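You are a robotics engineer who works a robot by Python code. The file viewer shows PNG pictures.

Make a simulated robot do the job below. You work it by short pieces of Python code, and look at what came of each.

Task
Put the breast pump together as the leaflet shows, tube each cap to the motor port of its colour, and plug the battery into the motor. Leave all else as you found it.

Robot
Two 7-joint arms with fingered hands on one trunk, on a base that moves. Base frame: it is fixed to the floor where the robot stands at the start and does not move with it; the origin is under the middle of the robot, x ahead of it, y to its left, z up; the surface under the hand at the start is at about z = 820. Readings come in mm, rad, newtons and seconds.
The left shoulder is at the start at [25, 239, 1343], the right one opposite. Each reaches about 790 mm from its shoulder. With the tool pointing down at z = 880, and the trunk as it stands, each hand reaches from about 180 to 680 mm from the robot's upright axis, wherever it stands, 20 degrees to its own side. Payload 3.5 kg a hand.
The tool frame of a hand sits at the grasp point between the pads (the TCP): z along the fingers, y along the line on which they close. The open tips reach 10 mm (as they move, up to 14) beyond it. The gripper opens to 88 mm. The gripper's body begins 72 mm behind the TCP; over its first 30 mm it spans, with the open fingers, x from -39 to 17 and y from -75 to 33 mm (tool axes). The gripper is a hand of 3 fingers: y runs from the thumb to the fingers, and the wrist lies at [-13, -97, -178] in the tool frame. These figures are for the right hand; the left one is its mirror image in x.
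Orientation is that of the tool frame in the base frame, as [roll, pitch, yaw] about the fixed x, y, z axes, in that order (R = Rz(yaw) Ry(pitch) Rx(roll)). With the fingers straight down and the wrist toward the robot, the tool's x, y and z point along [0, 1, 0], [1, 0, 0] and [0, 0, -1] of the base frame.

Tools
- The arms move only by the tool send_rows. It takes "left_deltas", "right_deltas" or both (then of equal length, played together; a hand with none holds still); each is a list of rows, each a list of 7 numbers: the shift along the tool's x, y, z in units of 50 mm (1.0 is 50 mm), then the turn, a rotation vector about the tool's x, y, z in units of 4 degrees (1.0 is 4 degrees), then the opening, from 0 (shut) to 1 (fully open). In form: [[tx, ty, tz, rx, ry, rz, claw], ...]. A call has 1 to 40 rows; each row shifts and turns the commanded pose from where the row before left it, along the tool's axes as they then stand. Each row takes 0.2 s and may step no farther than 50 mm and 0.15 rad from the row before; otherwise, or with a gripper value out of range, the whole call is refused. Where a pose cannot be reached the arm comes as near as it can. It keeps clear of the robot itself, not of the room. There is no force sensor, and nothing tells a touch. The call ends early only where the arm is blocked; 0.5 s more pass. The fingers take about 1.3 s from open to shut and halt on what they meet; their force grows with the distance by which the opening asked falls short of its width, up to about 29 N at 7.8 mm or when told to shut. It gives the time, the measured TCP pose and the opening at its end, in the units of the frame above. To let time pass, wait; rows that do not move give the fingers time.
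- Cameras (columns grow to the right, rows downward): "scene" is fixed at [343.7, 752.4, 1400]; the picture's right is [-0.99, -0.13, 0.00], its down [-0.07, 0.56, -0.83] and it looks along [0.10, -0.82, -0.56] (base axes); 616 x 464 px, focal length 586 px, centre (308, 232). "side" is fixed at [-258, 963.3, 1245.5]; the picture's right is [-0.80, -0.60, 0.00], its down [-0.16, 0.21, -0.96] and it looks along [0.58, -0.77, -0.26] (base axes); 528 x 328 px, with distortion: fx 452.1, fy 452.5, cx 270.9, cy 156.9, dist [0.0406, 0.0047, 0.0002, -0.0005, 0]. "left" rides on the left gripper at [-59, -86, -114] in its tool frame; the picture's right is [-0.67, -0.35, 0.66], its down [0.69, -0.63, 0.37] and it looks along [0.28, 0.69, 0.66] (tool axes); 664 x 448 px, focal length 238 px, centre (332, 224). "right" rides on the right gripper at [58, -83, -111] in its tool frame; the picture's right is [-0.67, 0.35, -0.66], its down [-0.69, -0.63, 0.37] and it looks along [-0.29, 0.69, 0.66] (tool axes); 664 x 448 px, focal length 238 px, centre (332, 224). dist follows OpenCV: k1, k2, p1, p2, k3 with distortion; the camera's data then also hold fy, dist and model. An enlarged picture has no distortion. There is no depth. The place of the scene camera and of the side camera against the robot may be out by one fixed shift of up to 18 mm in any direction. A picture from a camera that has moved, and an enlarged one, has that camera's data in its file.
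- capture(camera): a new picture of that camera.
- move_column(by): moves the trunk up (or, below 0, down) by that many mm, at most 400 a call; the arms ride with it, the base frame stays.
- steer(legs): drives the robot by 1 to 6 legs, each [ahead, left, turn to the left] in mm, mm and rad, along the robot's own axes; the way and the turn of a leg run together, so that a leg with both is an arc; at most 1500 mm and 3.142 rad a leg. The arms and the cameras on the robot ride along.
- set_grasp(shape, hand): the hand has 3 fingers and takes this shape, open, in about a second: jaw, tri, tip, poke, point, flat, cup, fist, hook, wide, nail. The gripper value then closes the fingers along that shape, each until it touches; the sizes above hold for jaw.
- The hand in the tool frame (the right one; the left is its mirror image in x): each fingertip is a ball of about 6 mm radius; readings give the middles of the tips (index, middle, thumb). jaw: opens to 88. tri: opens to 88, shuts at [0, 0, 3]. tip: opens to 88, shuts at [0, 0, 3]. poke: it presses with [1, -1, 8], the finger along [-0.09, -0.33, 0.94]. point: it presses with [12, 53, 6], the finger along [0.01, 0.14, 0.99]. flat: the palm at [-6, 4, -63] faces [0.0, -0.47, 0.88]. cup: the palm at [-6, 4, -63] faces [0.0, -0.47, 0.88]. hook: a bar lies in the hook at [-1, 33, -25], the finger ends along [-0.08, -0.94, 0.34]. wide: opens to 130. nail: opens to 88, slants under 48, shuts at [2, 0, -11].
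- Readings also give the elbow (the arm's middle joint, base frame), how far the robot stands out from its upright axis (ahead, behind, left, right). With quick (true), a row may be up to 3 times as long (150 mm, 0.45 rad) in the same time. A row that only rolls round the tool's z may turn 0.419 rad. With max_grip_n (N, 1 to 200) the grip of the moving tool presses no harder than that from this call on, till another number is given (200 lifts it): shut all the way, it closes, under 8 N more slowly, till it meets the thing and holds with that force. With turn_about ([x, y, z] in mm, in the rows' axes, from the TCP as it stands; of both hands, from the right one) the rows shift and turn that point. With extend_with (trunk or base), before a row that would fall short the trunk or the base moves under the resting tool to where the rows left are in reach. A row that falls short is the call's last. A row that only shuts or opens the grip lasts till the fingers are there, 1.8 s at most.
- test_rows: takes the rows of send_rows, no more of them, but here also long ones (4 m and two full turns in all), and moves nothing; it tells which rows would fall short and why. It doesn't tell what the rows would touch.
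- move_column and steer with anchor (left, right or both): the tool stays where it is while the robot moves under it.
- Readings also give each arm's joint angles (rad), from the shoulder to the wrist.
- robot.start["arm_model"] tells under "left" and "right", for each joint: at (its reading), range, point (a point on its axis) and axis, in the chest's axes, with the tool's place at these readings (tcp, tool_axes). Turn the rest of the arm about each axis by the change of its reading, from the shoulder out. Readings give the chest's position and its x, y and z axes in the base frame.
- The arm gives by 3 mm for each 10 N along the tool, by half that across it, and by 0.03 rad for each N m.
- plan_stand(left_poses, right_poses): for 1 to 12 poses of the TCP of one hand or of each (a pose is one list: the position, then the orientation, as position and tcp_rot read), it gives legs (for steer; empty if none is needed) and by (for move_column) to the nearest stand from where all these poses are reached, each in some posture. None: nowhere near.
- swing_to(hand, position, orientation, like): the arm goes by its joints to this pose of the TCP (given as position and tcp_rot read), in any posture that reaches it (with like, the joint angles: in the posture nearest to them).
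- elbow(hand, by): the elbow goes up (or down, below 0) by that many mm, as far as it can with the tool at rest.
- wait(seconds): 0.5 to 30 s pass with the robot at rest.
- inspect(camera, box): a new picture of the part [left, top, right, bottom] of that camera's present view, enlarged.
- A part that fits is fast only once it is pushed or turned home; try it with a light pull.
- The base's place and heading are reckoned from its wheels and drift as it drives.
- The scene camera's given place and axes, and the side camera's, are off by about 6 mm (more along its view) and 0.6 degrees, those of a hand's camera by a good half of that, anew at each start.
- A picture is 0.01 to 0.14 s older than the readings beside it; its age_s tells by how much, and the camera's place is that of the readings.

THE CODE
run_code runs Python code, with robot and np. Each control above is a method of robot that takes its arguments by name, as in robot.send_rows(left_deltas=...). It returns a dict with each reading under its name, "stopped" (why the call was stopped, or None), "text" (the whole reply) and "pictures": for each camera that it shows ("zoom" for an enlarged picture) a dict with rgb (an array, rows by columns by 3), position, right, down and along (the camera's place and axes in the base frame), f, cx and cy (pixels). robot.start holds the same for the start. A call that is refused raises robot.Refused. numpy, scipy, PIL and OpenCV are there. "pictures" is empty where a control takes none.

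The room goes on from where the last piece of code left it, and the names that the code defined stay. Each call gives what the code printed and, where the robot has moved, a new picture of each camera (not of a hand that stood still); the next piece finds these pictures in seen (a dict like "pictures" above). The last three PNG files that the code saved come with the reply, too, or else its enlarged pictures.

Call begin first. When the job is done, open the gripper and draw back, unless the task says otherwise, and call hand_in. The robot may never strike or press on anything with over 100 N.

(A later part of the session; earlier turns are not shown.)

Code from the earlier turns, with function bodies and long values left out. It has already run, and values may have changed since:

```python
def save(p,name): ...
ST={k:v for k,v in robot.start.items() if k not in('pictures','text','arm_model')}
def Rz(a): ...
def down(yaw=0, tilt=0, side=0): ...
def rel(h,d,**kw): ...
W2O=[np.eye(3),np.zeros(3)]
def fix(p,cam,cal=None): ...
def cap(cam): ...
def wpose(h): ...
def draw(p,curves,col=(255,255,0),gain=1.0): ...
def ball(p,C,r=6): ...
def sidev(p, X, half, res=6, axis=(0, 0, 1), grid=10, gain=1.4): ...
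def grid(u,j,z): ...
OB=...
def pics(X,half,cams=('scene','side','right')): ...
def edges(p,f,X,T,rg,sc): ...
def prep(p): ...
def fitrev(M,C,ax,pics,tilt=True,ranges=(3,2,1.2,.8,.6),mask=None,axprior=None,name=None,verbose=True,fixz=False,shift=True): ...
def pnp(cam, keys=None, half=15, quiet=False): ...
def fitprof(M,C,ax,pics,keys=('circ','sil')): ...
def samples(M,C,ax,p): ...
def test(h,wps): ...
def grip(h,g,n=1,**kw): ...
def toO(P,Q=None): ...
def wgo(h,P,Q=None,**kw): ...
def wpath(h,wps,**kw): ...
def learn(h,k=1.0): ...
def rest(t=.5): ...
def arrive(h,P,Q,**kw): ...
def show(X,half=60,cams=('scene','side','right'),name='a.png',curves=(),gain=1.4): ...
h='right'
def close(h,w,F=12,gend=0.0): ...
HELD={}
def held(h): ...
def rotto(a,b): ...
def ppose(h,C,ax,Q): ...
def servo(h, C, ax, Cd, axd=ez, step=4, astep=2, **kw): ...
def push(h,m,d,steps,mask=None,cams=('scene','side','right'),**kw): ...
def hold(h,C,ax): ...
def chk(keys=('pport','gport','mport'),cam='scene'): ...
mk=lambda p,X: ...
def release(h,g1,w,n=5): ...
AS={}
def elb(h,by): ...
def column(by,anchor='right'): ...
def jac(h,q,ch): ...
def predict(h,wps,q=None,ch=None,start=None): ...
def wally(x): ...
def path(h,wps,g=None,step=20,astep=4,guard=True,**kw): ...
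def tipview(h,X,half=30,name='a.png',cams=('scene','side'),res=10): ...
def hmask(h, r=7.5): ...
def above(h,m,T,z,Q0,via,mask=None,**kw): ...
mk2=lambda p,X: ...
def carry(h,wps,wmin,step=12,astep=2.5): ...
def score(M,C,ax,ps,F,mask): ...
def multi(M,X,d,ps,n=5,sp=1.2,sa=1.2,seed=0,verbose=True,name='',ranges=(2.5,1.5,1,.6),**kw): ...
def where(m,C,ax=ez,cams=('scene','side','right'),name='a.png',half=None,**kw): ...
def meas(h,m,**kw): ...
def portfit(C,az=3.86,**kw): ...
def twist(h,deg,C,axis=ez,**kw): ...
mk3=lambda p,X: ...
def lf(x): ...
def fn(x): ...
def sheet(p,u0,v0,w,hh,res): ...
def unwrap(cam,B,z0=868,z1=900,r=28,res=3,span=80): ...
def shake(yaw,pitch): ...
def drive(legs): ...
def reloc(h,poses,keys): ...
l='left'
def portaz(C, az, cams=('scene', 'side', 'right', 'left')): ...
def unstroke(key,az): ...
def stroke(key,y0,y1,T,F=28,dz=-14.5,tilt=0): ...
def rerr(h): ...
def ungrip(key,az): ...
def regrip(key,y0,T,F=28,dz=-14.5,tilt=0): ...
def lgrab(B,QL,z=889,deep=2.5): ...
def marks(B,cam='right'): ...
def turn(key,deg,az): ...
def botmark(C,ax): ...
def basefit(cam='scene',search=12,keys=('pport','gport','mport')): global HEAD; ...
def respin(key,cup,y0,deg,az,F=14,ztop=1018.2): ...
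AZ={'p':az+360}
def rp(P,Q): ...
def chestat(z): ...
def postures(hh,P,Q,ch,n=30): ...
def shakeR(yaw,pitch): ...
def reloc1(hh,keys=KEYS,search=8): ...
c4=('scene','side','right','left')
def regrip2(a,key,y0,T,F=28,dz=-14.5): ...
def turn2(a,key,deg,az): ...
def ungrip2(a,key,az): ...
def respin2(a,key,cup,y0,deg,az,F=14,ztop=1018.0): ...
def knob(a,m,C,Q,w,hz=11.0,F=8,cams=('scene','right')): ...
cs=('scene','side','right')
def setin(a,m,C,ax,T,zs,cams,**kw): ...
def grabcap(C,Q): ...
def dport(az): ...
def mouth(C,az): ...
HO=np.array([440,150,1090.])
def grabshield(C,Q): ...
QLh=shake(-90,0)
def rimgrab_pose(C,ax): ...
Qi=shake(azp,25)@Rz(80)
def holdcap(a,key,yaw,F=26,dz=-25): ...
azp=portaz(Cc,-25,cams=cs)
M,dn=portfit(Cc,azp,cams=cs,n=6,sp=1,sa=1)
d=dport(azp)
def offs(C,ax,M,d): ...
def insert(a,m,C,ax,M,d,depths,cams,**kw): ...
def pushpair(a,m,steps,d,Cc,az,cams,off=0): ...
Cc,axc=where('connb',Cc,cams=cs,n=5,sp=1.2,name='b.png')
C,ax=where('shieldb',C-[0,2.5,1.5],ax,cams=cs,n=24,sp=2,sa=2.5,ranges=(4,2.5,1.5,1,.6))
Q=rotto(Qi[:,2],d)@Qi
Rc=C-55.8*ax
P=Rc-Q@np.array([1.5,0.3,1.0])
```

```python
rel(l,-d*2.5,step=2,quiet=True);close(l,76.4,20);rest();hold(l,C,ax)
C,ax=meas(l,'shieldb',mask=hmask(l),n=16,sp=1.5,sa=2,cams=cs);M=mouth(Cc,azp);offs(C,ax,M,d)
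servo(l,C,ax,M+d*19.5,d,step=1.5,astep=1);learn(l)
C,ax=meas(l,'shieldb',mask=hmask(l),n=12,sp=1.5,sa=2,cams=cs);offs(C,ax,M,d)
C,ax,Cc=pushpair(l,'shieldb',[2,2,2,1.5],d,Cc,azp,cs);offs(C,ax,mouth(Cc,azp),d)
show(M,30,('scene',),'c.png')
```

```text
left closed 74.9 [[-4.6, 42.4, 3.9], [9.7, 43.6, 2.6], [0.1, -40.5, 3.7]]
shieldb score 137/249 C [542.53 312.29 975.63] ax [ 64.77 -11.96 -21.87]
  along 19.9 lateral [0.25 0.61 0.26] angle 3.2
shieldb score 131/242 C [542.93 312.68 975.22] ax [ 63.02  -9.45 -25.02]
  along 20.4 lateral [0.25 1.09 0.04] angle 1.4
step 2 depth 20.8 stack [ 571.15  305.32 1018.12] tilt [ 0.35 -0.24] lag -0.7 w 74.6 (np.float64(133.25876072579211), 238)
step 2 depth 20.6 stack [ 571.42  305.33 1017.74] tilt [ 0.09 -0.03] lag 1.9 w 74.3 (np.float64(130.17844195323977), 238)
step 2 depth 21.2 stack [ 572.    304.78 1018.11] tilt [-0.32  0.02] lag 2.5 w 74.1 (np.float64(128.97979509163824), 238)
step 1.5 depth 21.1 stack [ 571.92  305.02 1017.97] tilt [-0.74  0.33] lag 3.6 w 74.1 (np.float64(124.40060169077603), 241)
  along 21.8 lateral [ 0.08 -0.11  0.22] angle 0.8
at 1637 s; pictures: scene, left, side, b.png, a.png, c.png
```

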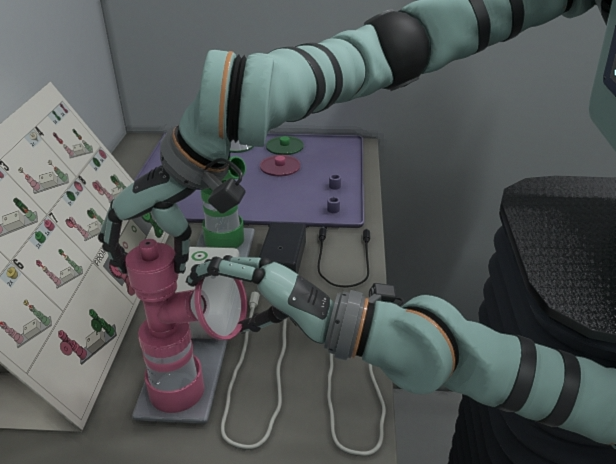

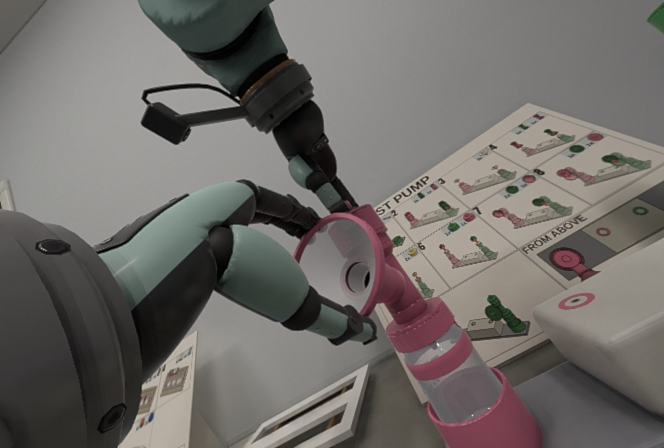

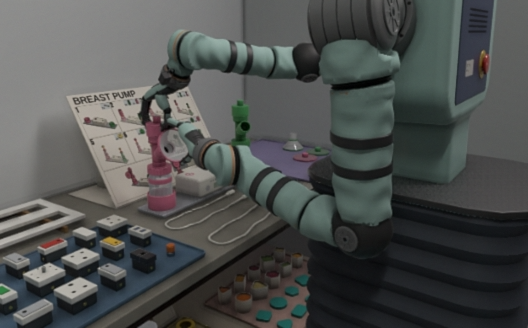

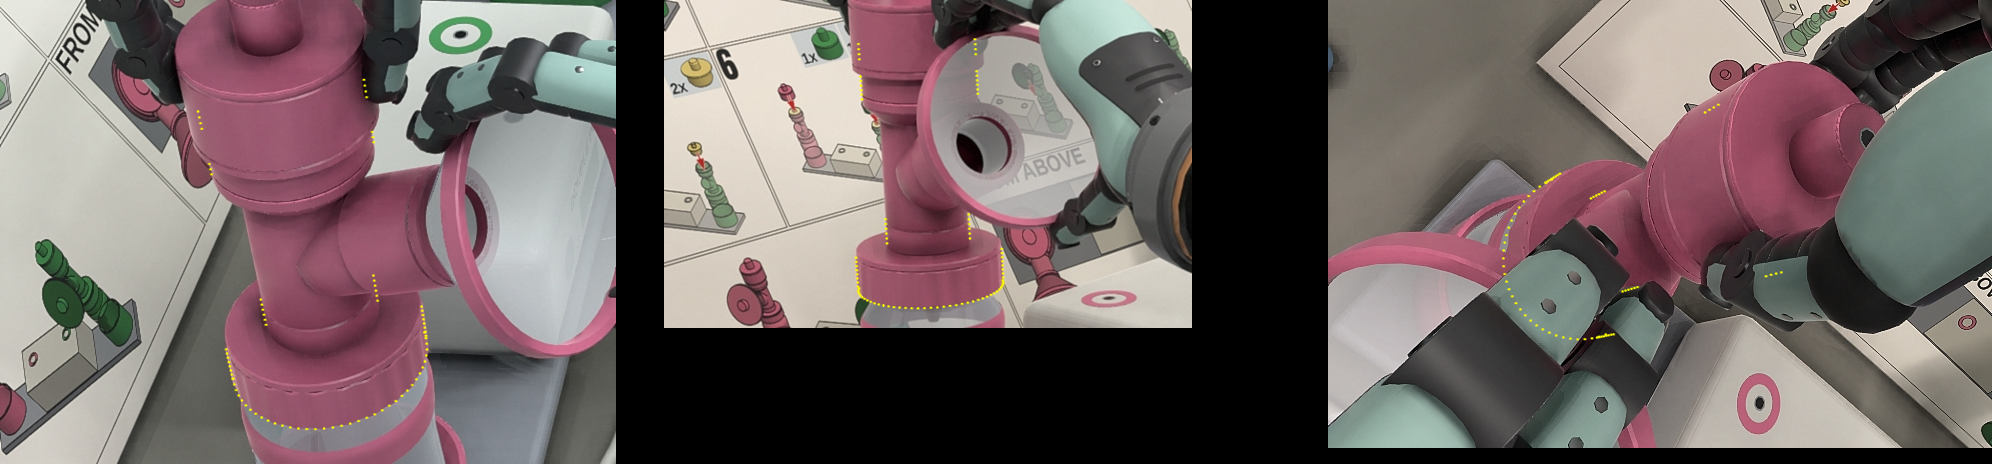

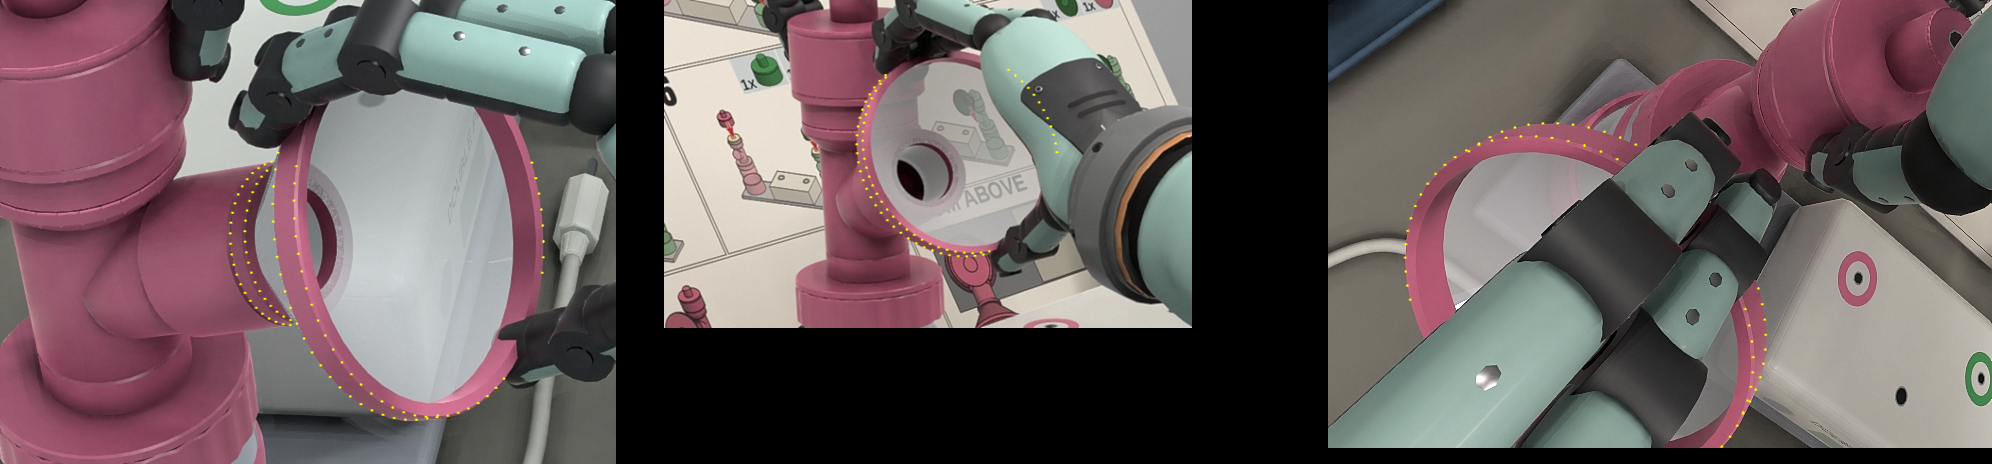

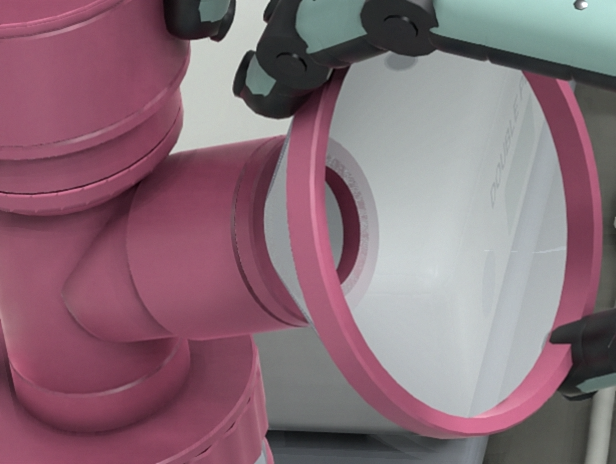

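```python
rel(l,W2O[0].T@d*-4.5,step=1.5,quiet=True);rest()
release(l,1.0,76,5);rel(l,-d*30,step=5,quiet=True);rel(l,-d*50,step=12,quiet=True);rest()
Cc,axc=where('connb',Cc,cams=cs,n=5,sp=1.2,name='b.png')
C,ax=where('shieldb',C,ax,cams=cs,n=16,sp=1.5,sa=1.5);offs(C,ax,mouth(Cc,azp),d)
show(M,30,('scene','right'),'c.png')
```

```text
left open 87.8
connb score 105/239 C [ 571.7   305.21 1017.97] ax [-0.29  0.1  89.7 ]
shieldb score 250/405 C [544.45 311.05 974.55] ax [ 62.48 -10.76 -25.  ]
  along 21.2 lateral [-0.06  0.05 -0.14] angle 0.1
at 1644 s; pictures: scene, left, side, b.png, a.png, c.png
```

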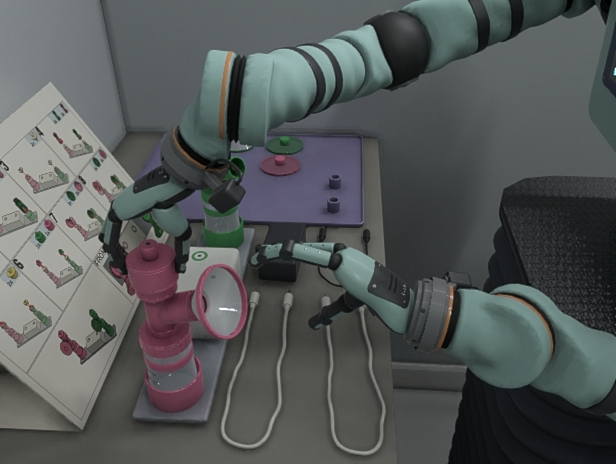

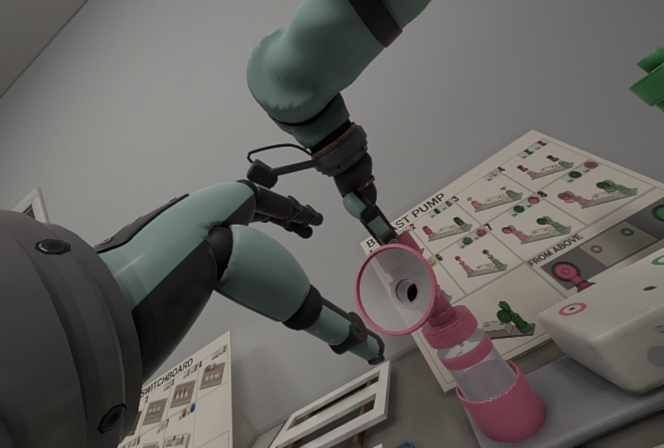

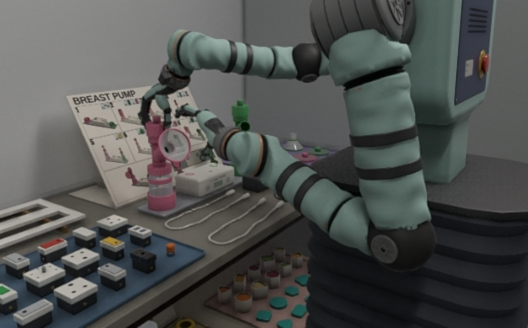

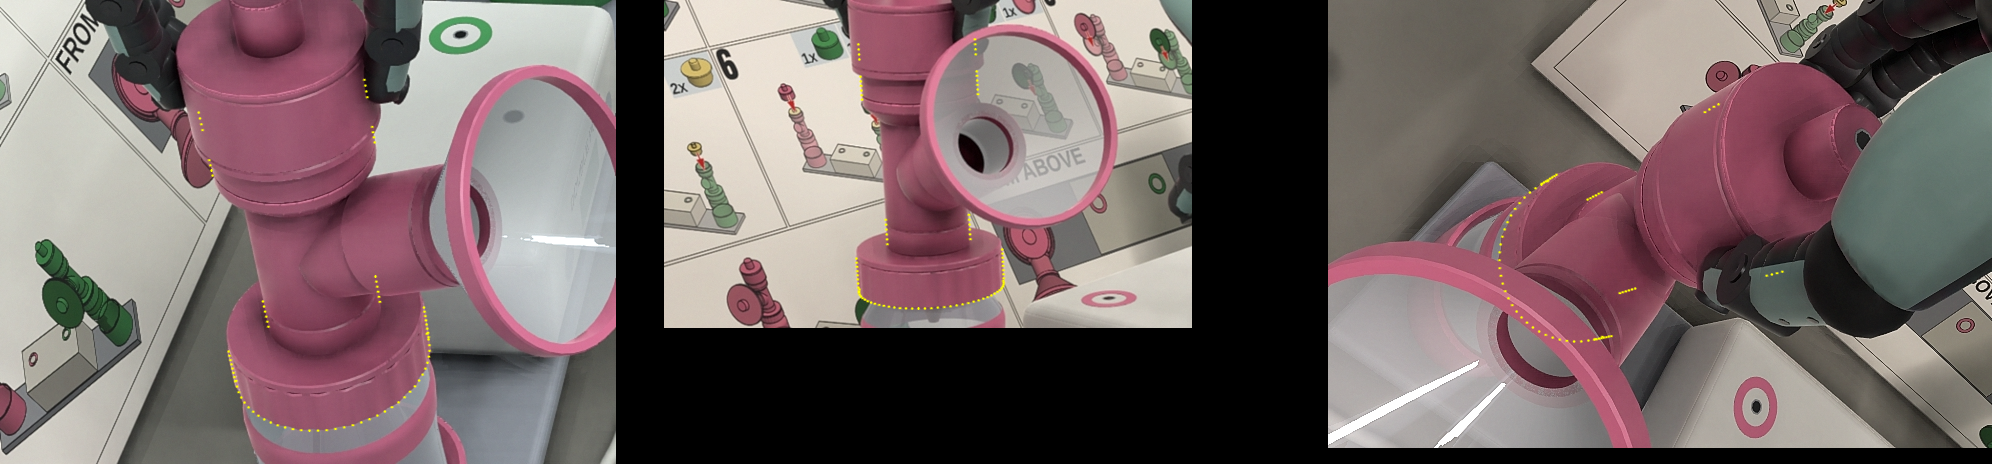

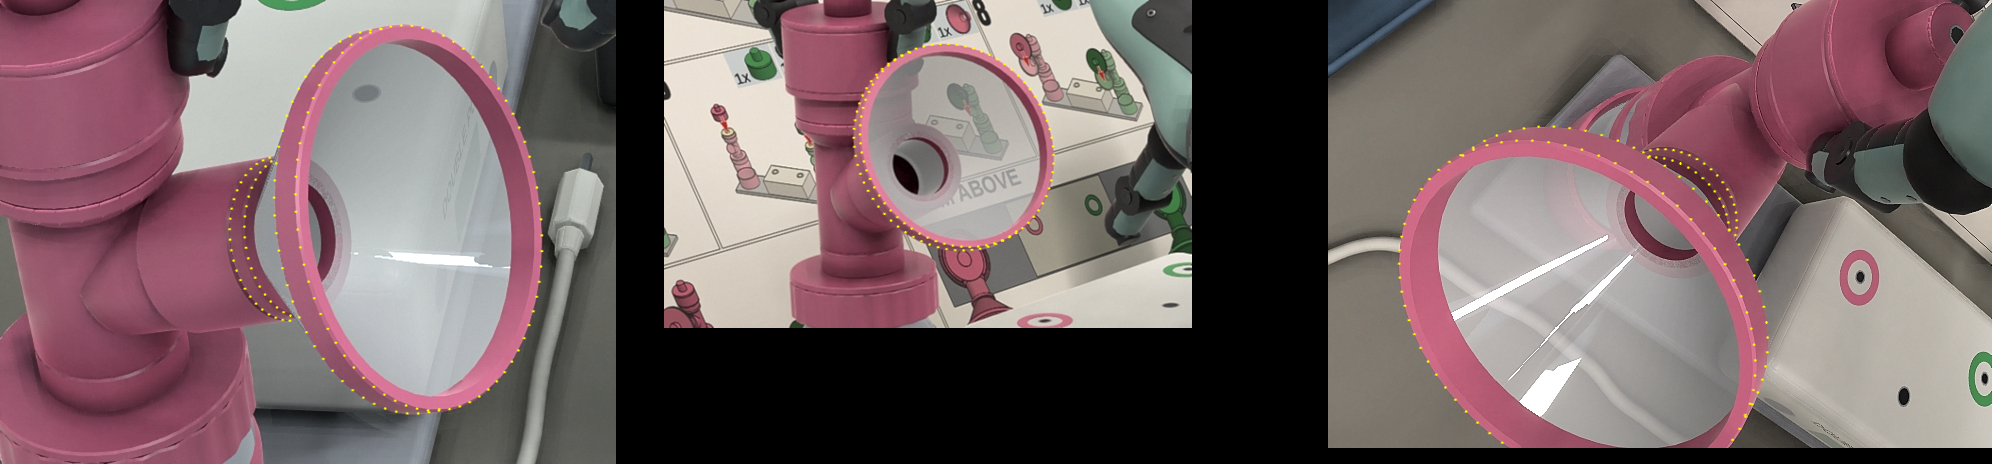

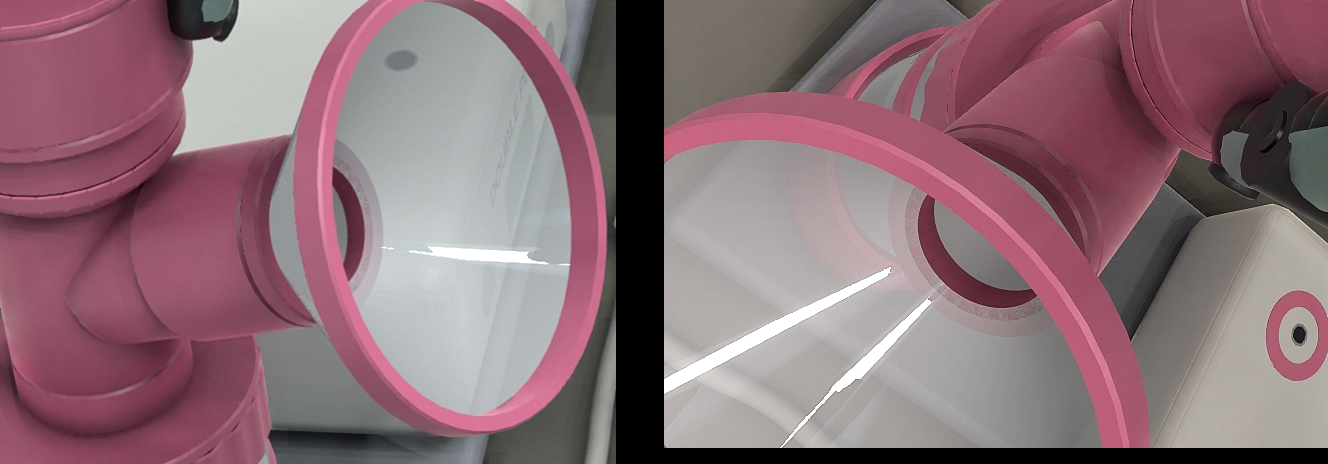

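```python
def spincap(a,cup,key,deg,cams):
    Cp,axp=meas(a,'cap',mask=hmask(a),n=8,sp=1.5,sa=1.2,cams=cams,name='b.png')
    T=np.r_[OB[cup][:2],1053.5];servo(a,Cp,axp,T);twist(a,deg,T,astep=2.5)
    Cp,axp=meas(a,'cap',mask=hmask(a),n=8,sp=1.5,sa=1.2,cams=cams,name='b.png');servo(a,Cp,axp,T-[0,0,2])
    release(a,.72,46,6);rel(a,[0,0,42],step=5,quiet=True);rel(a,[0,0,20],step=10,quiet=True);rest()
    AS[key],ax=where('cap',T-[0,0,1.3],cams=cams,n=10,sp=2,sa=1.5,name='b.png');return ax
def shieldaz(key,az,cams,m='shieldb',off=21.2):
    Cc=AS[key]-[0,0,34.2];C,ax=where(m,mouth(Cc,az)+dport(az)*off,dport(az),cams=cams,n=16,sp=2,sa=2.5,ranges=(4,2.5,1.5,1,.6))
    Rc=C-(55.8 if m[0]=='s' else 0)*ax;v=Cc-Rc;a=np.degrees(np.arctan2(v[1],v[0]));print('shield az %.1f'%a);offs(C,ax,mouth(Cc,a),dport(a));return a,C,ax
spincap(h,'pcup','pcap',42,cs)
AZ['p'],C,ax=shieldaz('pcap',30,cs)
```

```text
cap score 176/409 C [ 571.26  305.36 1049.34] ax [-0.49  0.03 89.51]
cap score 206/412 C [ 572.37  305.17 1052.43] ax [ 0.23  0.25 89.66]
right open 63.2
cap score 403/583 C [ 572.85  305.56 1052.19] ax [-0.29  0.01 89.71]
shieldb score 281/487 C [548.74 292.07 974.6 ] ax [ 52.65  25.52 -25.29]
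shield az 28.7
  along 21.5 lateral [ 0.11 -0.22 -0.03] angle 0.4
at 1656 s; pictures: scene, right, side, b.png, a.png
```

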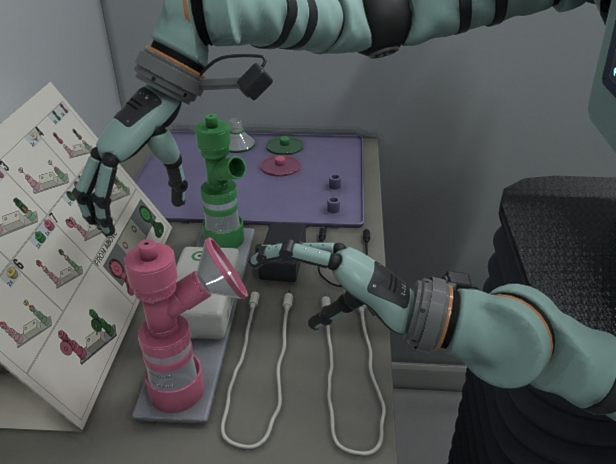

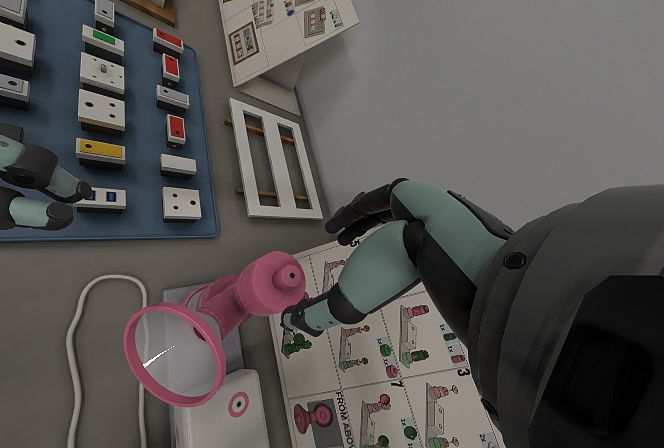

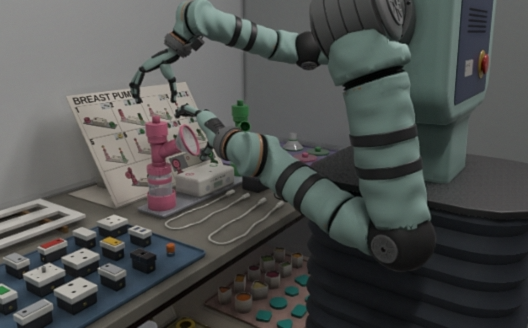

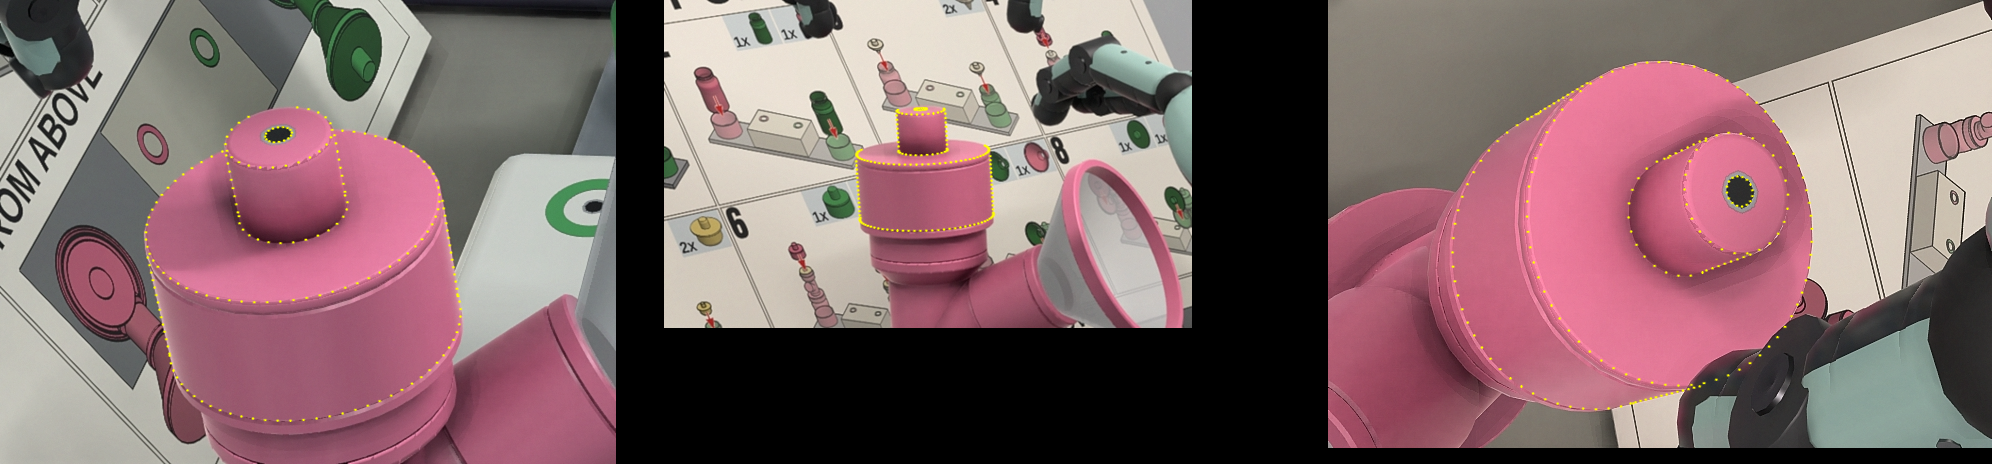

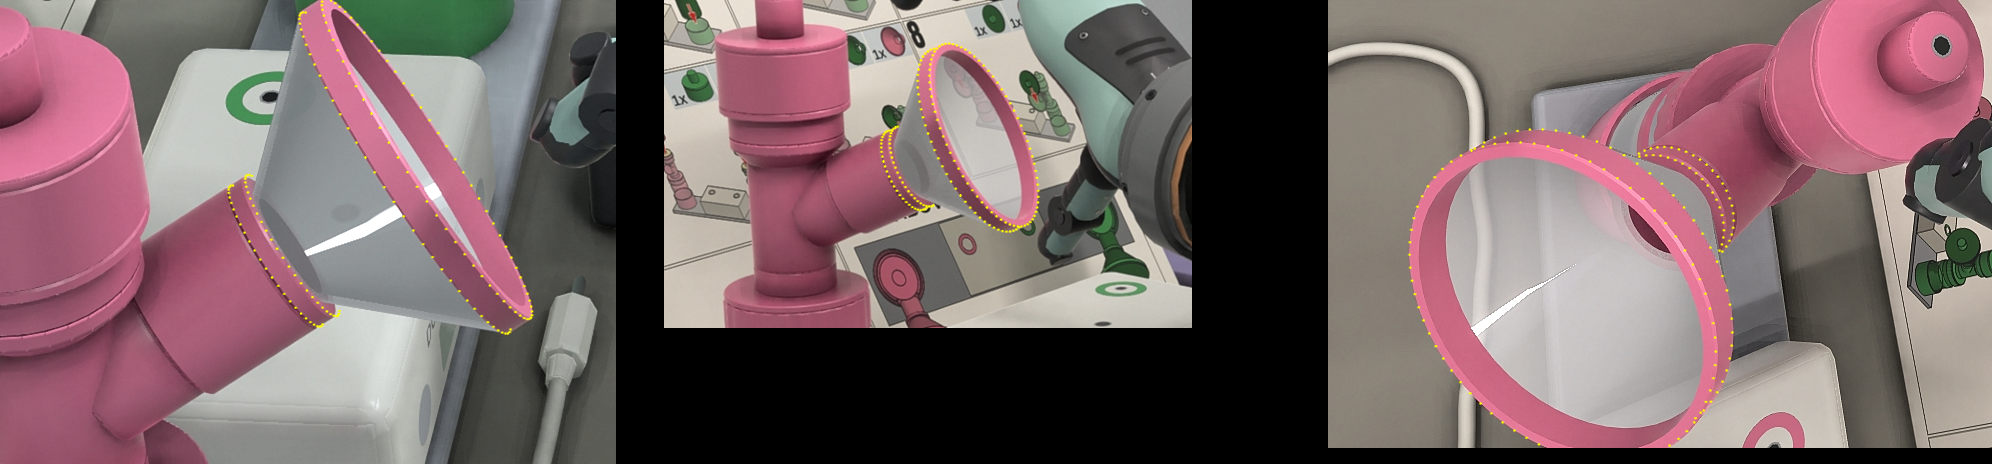

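```python
import time, inspect
save(cap('scene'),'a.png'); save(cap('side'),'b.png')
```

```text
at 1656 s; pictures: a.png, b.png
```

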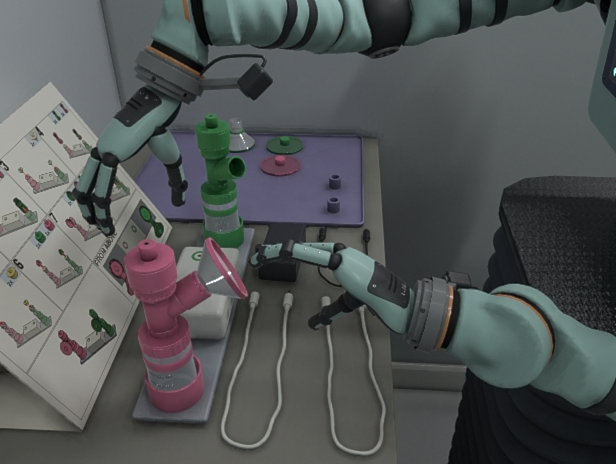

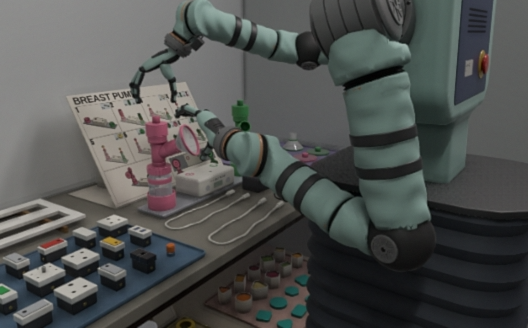

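```python
wps=[([565,280,1125],down(42,0)),([550,130,1135],down(20,0)),([570,-60,1135],down(0,0)),([590,-230,1085],down(-18,0))]
print(test(h,[toO(np.array(P,float),Q) for P,Q in wps]))
wpath(h,wps,step=18,astep=3.5,g=.46);rest()
print(wpose(h)[0],ST['right_elbow'],ST['chest position'],ST['left_position'],ST['left_elbow'])
S=OB['gshield']
for yaw in(-25,-30):
    Qs=down(yaw,0);print(yaw,test(h,[toO(S+[0,0,35],Qs),toO(np.r_[S[:2],873],Qs)]))
```

```text
every row is in reach
right at [ 591.6 -227.4 1082.4] err [-3.25  2.08 -1.86] [ 0.29 -0.12  0.42] w 40.2 elb [235.6, -321.5, 1205.6]
[ 590.75 -227.12 1082.4 ] [235.6, -321.5, 1205.6] [3.8, 161.2, 1258.1] [422.4, 333.7, 1032.2] [-56.2, 397.8, 970.1]
-25 right hand would fall short: row 5, 6 (row 5: the arm is stretched; short by 3.0 mm and 0.0 rad; the last pose is in reach with the trunk moved by -150.0 mm; with extend_with the robot looks for a place from which the rows are in reach)
-30 right hand would fall short: row 6 (row 6: the arm is stretched; short by 44.0 mm and 0.0 rad; the last pose is in reach with the trunk moved by -150.0 mm; with extend_with the robot looks for a place from which the rows are in reach)
at 1664 s; pictures: scene, right, side
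```

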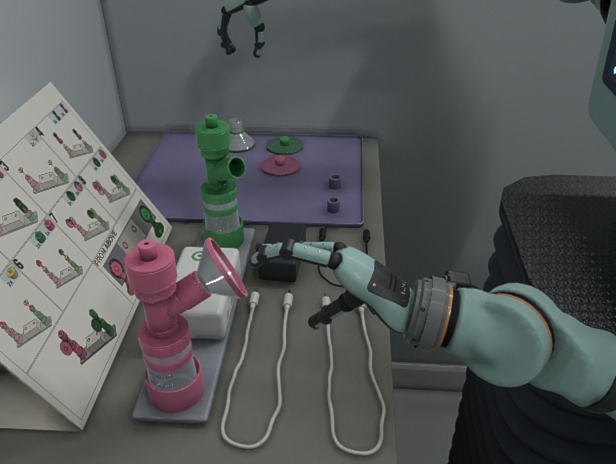

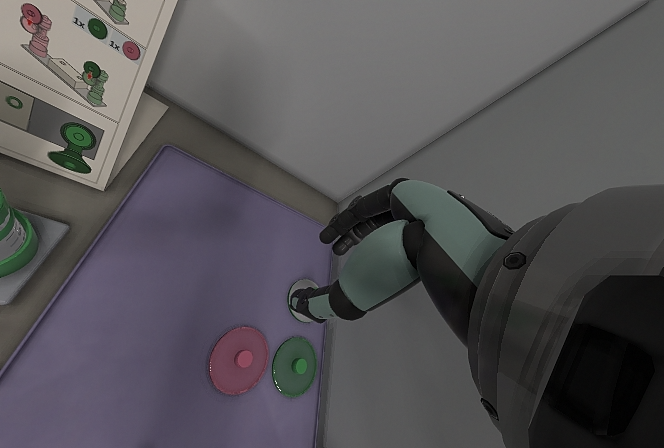

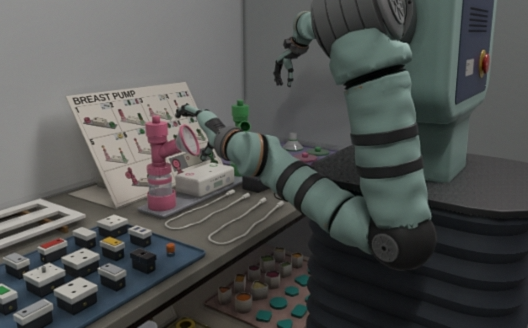

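```python
show(OB['gshield']-[0,0,30],55,cams=('scene','side','right'),name='a.png')
p=robot.inspect(camera='right',box=[0,0,260,200])['pictures']['zoom'];save(fix(p,'right'),'b.png')
p=robot.inspect(camera='scene',box=[0,150,200,400])['pictures']['zoom'];save(fix(p,'scene'),'c.png')
```

```text
at 1664 s; pictures: a.png, b.png, c.png
```

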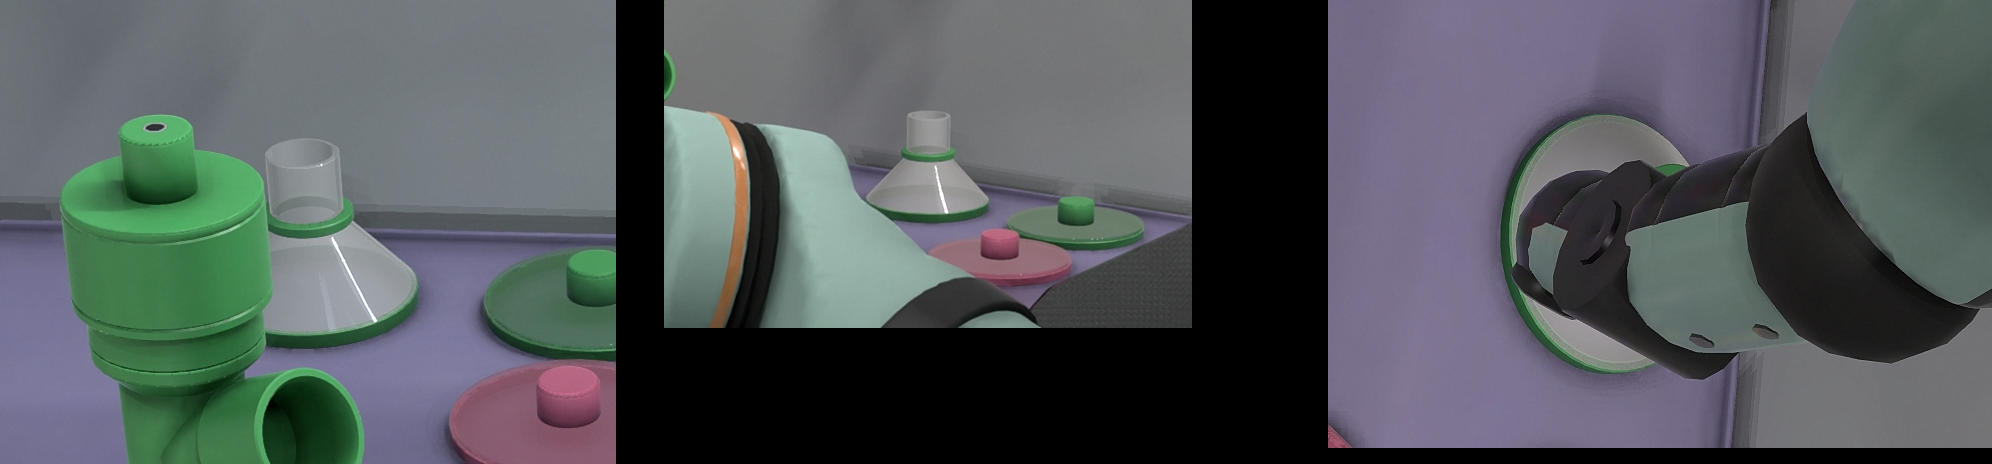

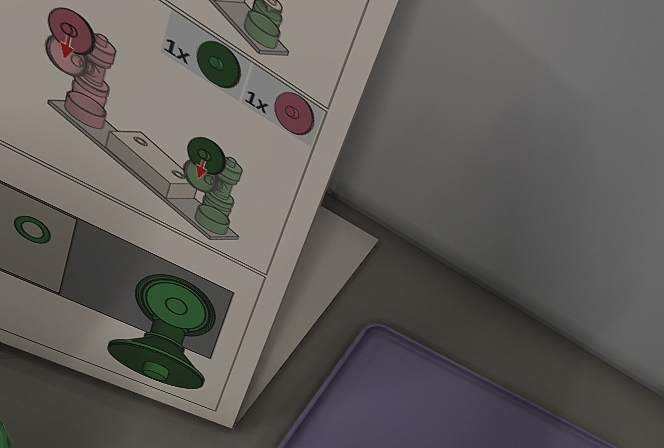

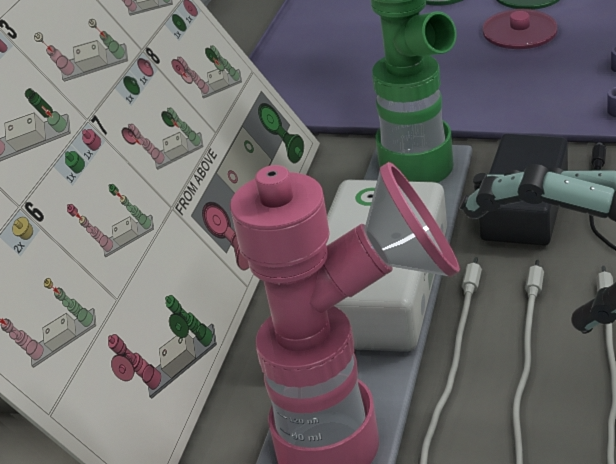

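```python
wps=[([405,335,1055],shake(-20,30)@Rz(60)),([415,305,1080],shake(-55,30)@Rz(20)),(HO+[0,100,0],QLh)]
print(test(l,[toO(np.array(P,float),Q) for P,Q in wps]))
for q,e,w in predict(l,[toO(np.array(P,float),Q) for P,Q in wps])[::6]: print(q.round(2),e.round(),w.round())
print(QLh)
```

```text
every row is in reach
[-0.35  0.02 -0.27  2.28 -0.11 -0.24  0.37] [-59. 396. 968.] [ 219.  368. 1036.]
[-0.36 -0.04 -0.26  2.41  0.1  -0.52  0.55] [-61. 379. 970.] [ 207.  370. 1073.]
[-0.22 -0.02 -0.17  2.47  0.47 -0.96  0.81] [-18. 390. 959.] [ 226.  386. 1111.]
[-0.07  0.02 -0.06  2.42  0.84 -1.21  1.05] [ 24. 408. 955.] [ 255.  408. 1127.]
[ 0.02  0.11 -0.02  2.25  1.22 -1.14  1.06] [ 52. 438. 958.] [ 297.  425. 1108.]
[ 0.11  0.15 -0.04  2.03  1.62 -1.1   0.95] [ 81. 449. 962.] [ 343.  427. 1077.]
[[ 0.  1.  0.]
 [ 0.  0. -1.]
 [-1.  0.  0.]]
at 1664 s; pictures: scene, side
```

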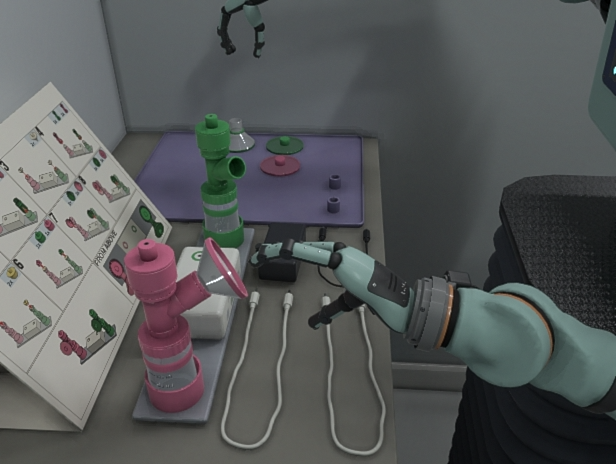

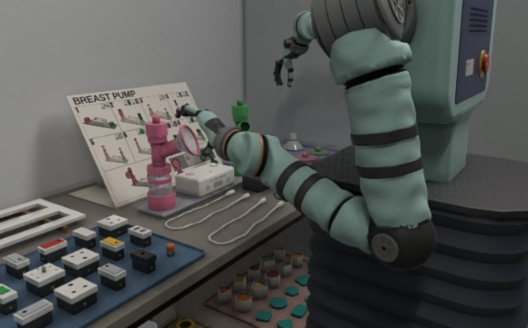

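```python
wpath(l,wps,step=12,astep=4,g=1.0);rest()
column(-60,'both');print(ST['left_elbow'],ST['left_joint angles'])
S=OB['gshield']
for yaw in(-25,-30):
    Qs=down(yaw,0);print(yaw,test(h,[toO(S+[0,0,35],Qs),toO(np.r_[S[:2],873],Qs)]))
print(wally(S[0]),wally(720))
```

```text
left at [ 441.   252.2 1088.7] err [ 0.61  1.05 -0.47] [ 0.35 -0.07 -0.15] w 87.9 elb [93.9, 545.7, 997.9]
chest [19.1, 161.9, 1198.4] None [592.5, -228.1, 1083.4] [244.6, -326.8, 1169.1] [441.5, 251.0, 1090.2] [-273.0, 181.0]
[123.8, 560.9, 950.1] [0.255, 0.576, -0.216, 2.217, 1.447, -0.73, 1.309]
-25 every row is in reach
-30 every row is in reach
-449.1894265156309 -445.3992
at 1674 s; pictures: scene, left, side
```

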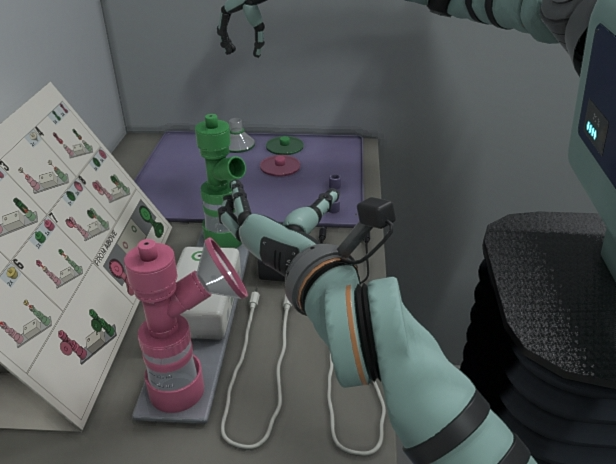

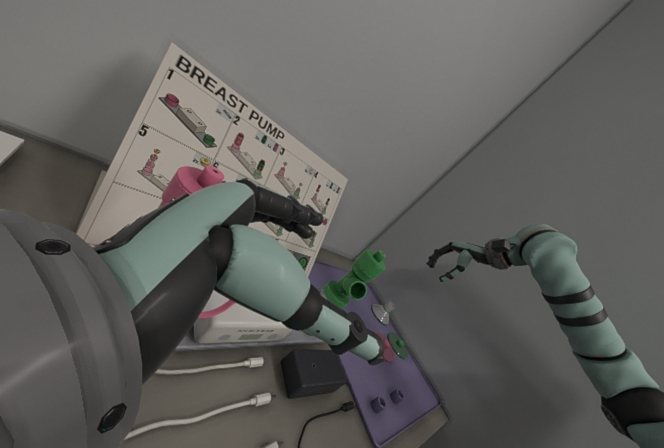

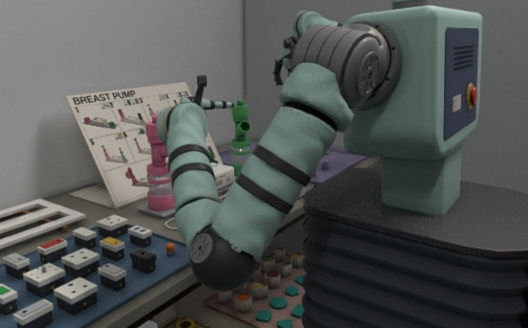

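```python
Qs=down(-25,0)
wpath(h,[([630,-330,990],Qs)],step=15);arrive(h,S+[0,0,35],Qs,step=10)
C,ax=where('shield',S,tilt=False,mask=hmask(h),n=12,sp=3,cams=cs);print(C-S)
```

```text
right at [ 628.5 -329.   991. ] err [-2.46  1.14  1.  ] [-0.07  0.26  0.08] w 40.2 elb [248.2, -317.0, 1131.3]
right arrived [ 659.08 -382.29  917.3 ] off [1.62 0.67 0.5 ] [-0.04 -0.21 -0.44] elb [286.8, -276.8, 1114.2]
shield score 252/539 C [ 657.63 -383.38  881.59] ax [ 0.  0. 90.]
[ 0.18 -0.42 -0.21]
at 1680 s; pictures: scene, right, side, a.png
```

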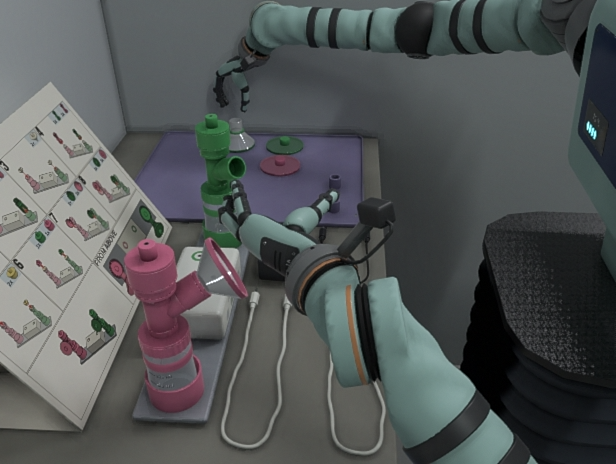

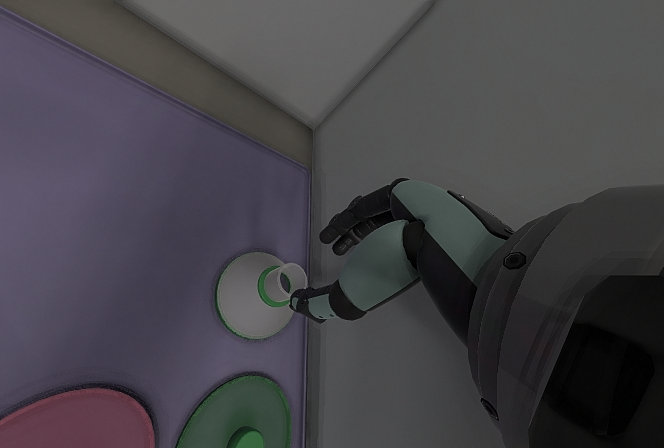

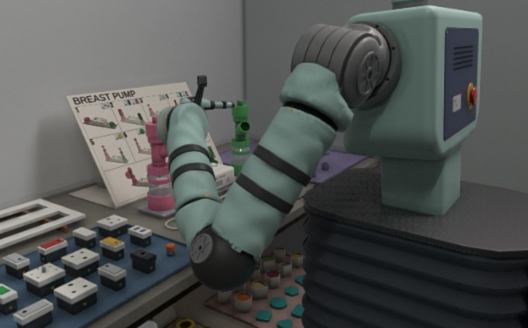

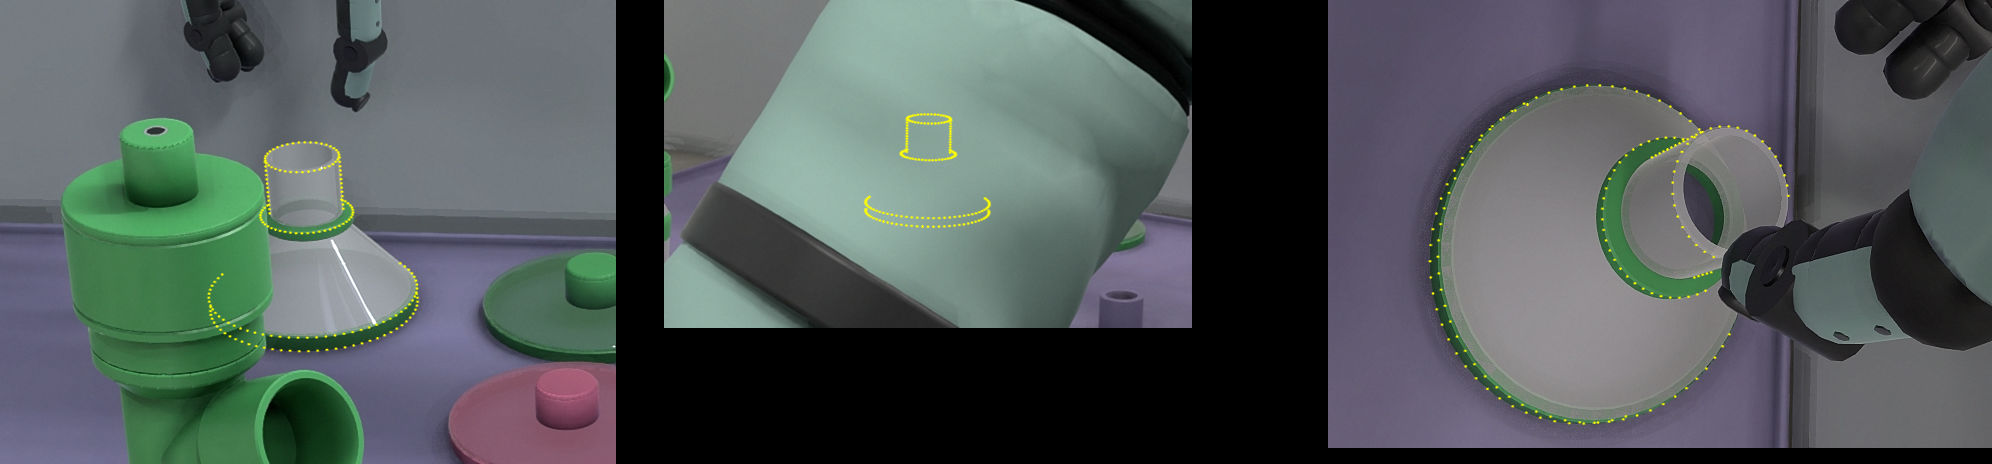

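```python
C,ax=where('shield',C,tilt=False,mask=hmask(h),n=8,sp=1.5,cams=('scene','right'))
grabshield(C,Qs);grip(h,0,1,max_grip_n=20)
C,ax=meas(h,'shield',mask=hmask(h),cams=('scene','right'),n=8,sp=1.5,sa=2);print(HELD[h])
```

```text
shield score 252/354 C [ 657.62 -383.35  881.6 ] ax [ 0.  0. 90.]
right arrived [ 657.18 -382.19  900.4 ] off [-0.3 -0.9  1.4] [ 0.09 -0.08  0.08] elb [286.5, -274.7, 1105.7]
off [0.7 0.8 0.4]
right closed 21.7 [[4.6, 16.4, 3.6], [-9.2, 17.4, 3.1], [-0.2, -15.3, 1.4]]
right at [ 658.1 -380.7  934.7] err [-1.11 -0.04  2.55] [-0.22 -0.26 -0.22] w 21.0 elb [281.7, -286.7, 1118.0]
right width 19.5 [[5.3, 12.0, 2.7], [-9.6, 18.0, 3.6], [-0.1, -14.0, 2.3]]
shield score 129/252 C [ 656.63 -386.83  940.98] ax [-0.05 -1.3  88.7 ]
(array([-5.62,  2.28, -6.66]), array([-0.02,  0.01, -1.  ]))
at 1692 s; pictures: scene, right, side, a.png
```

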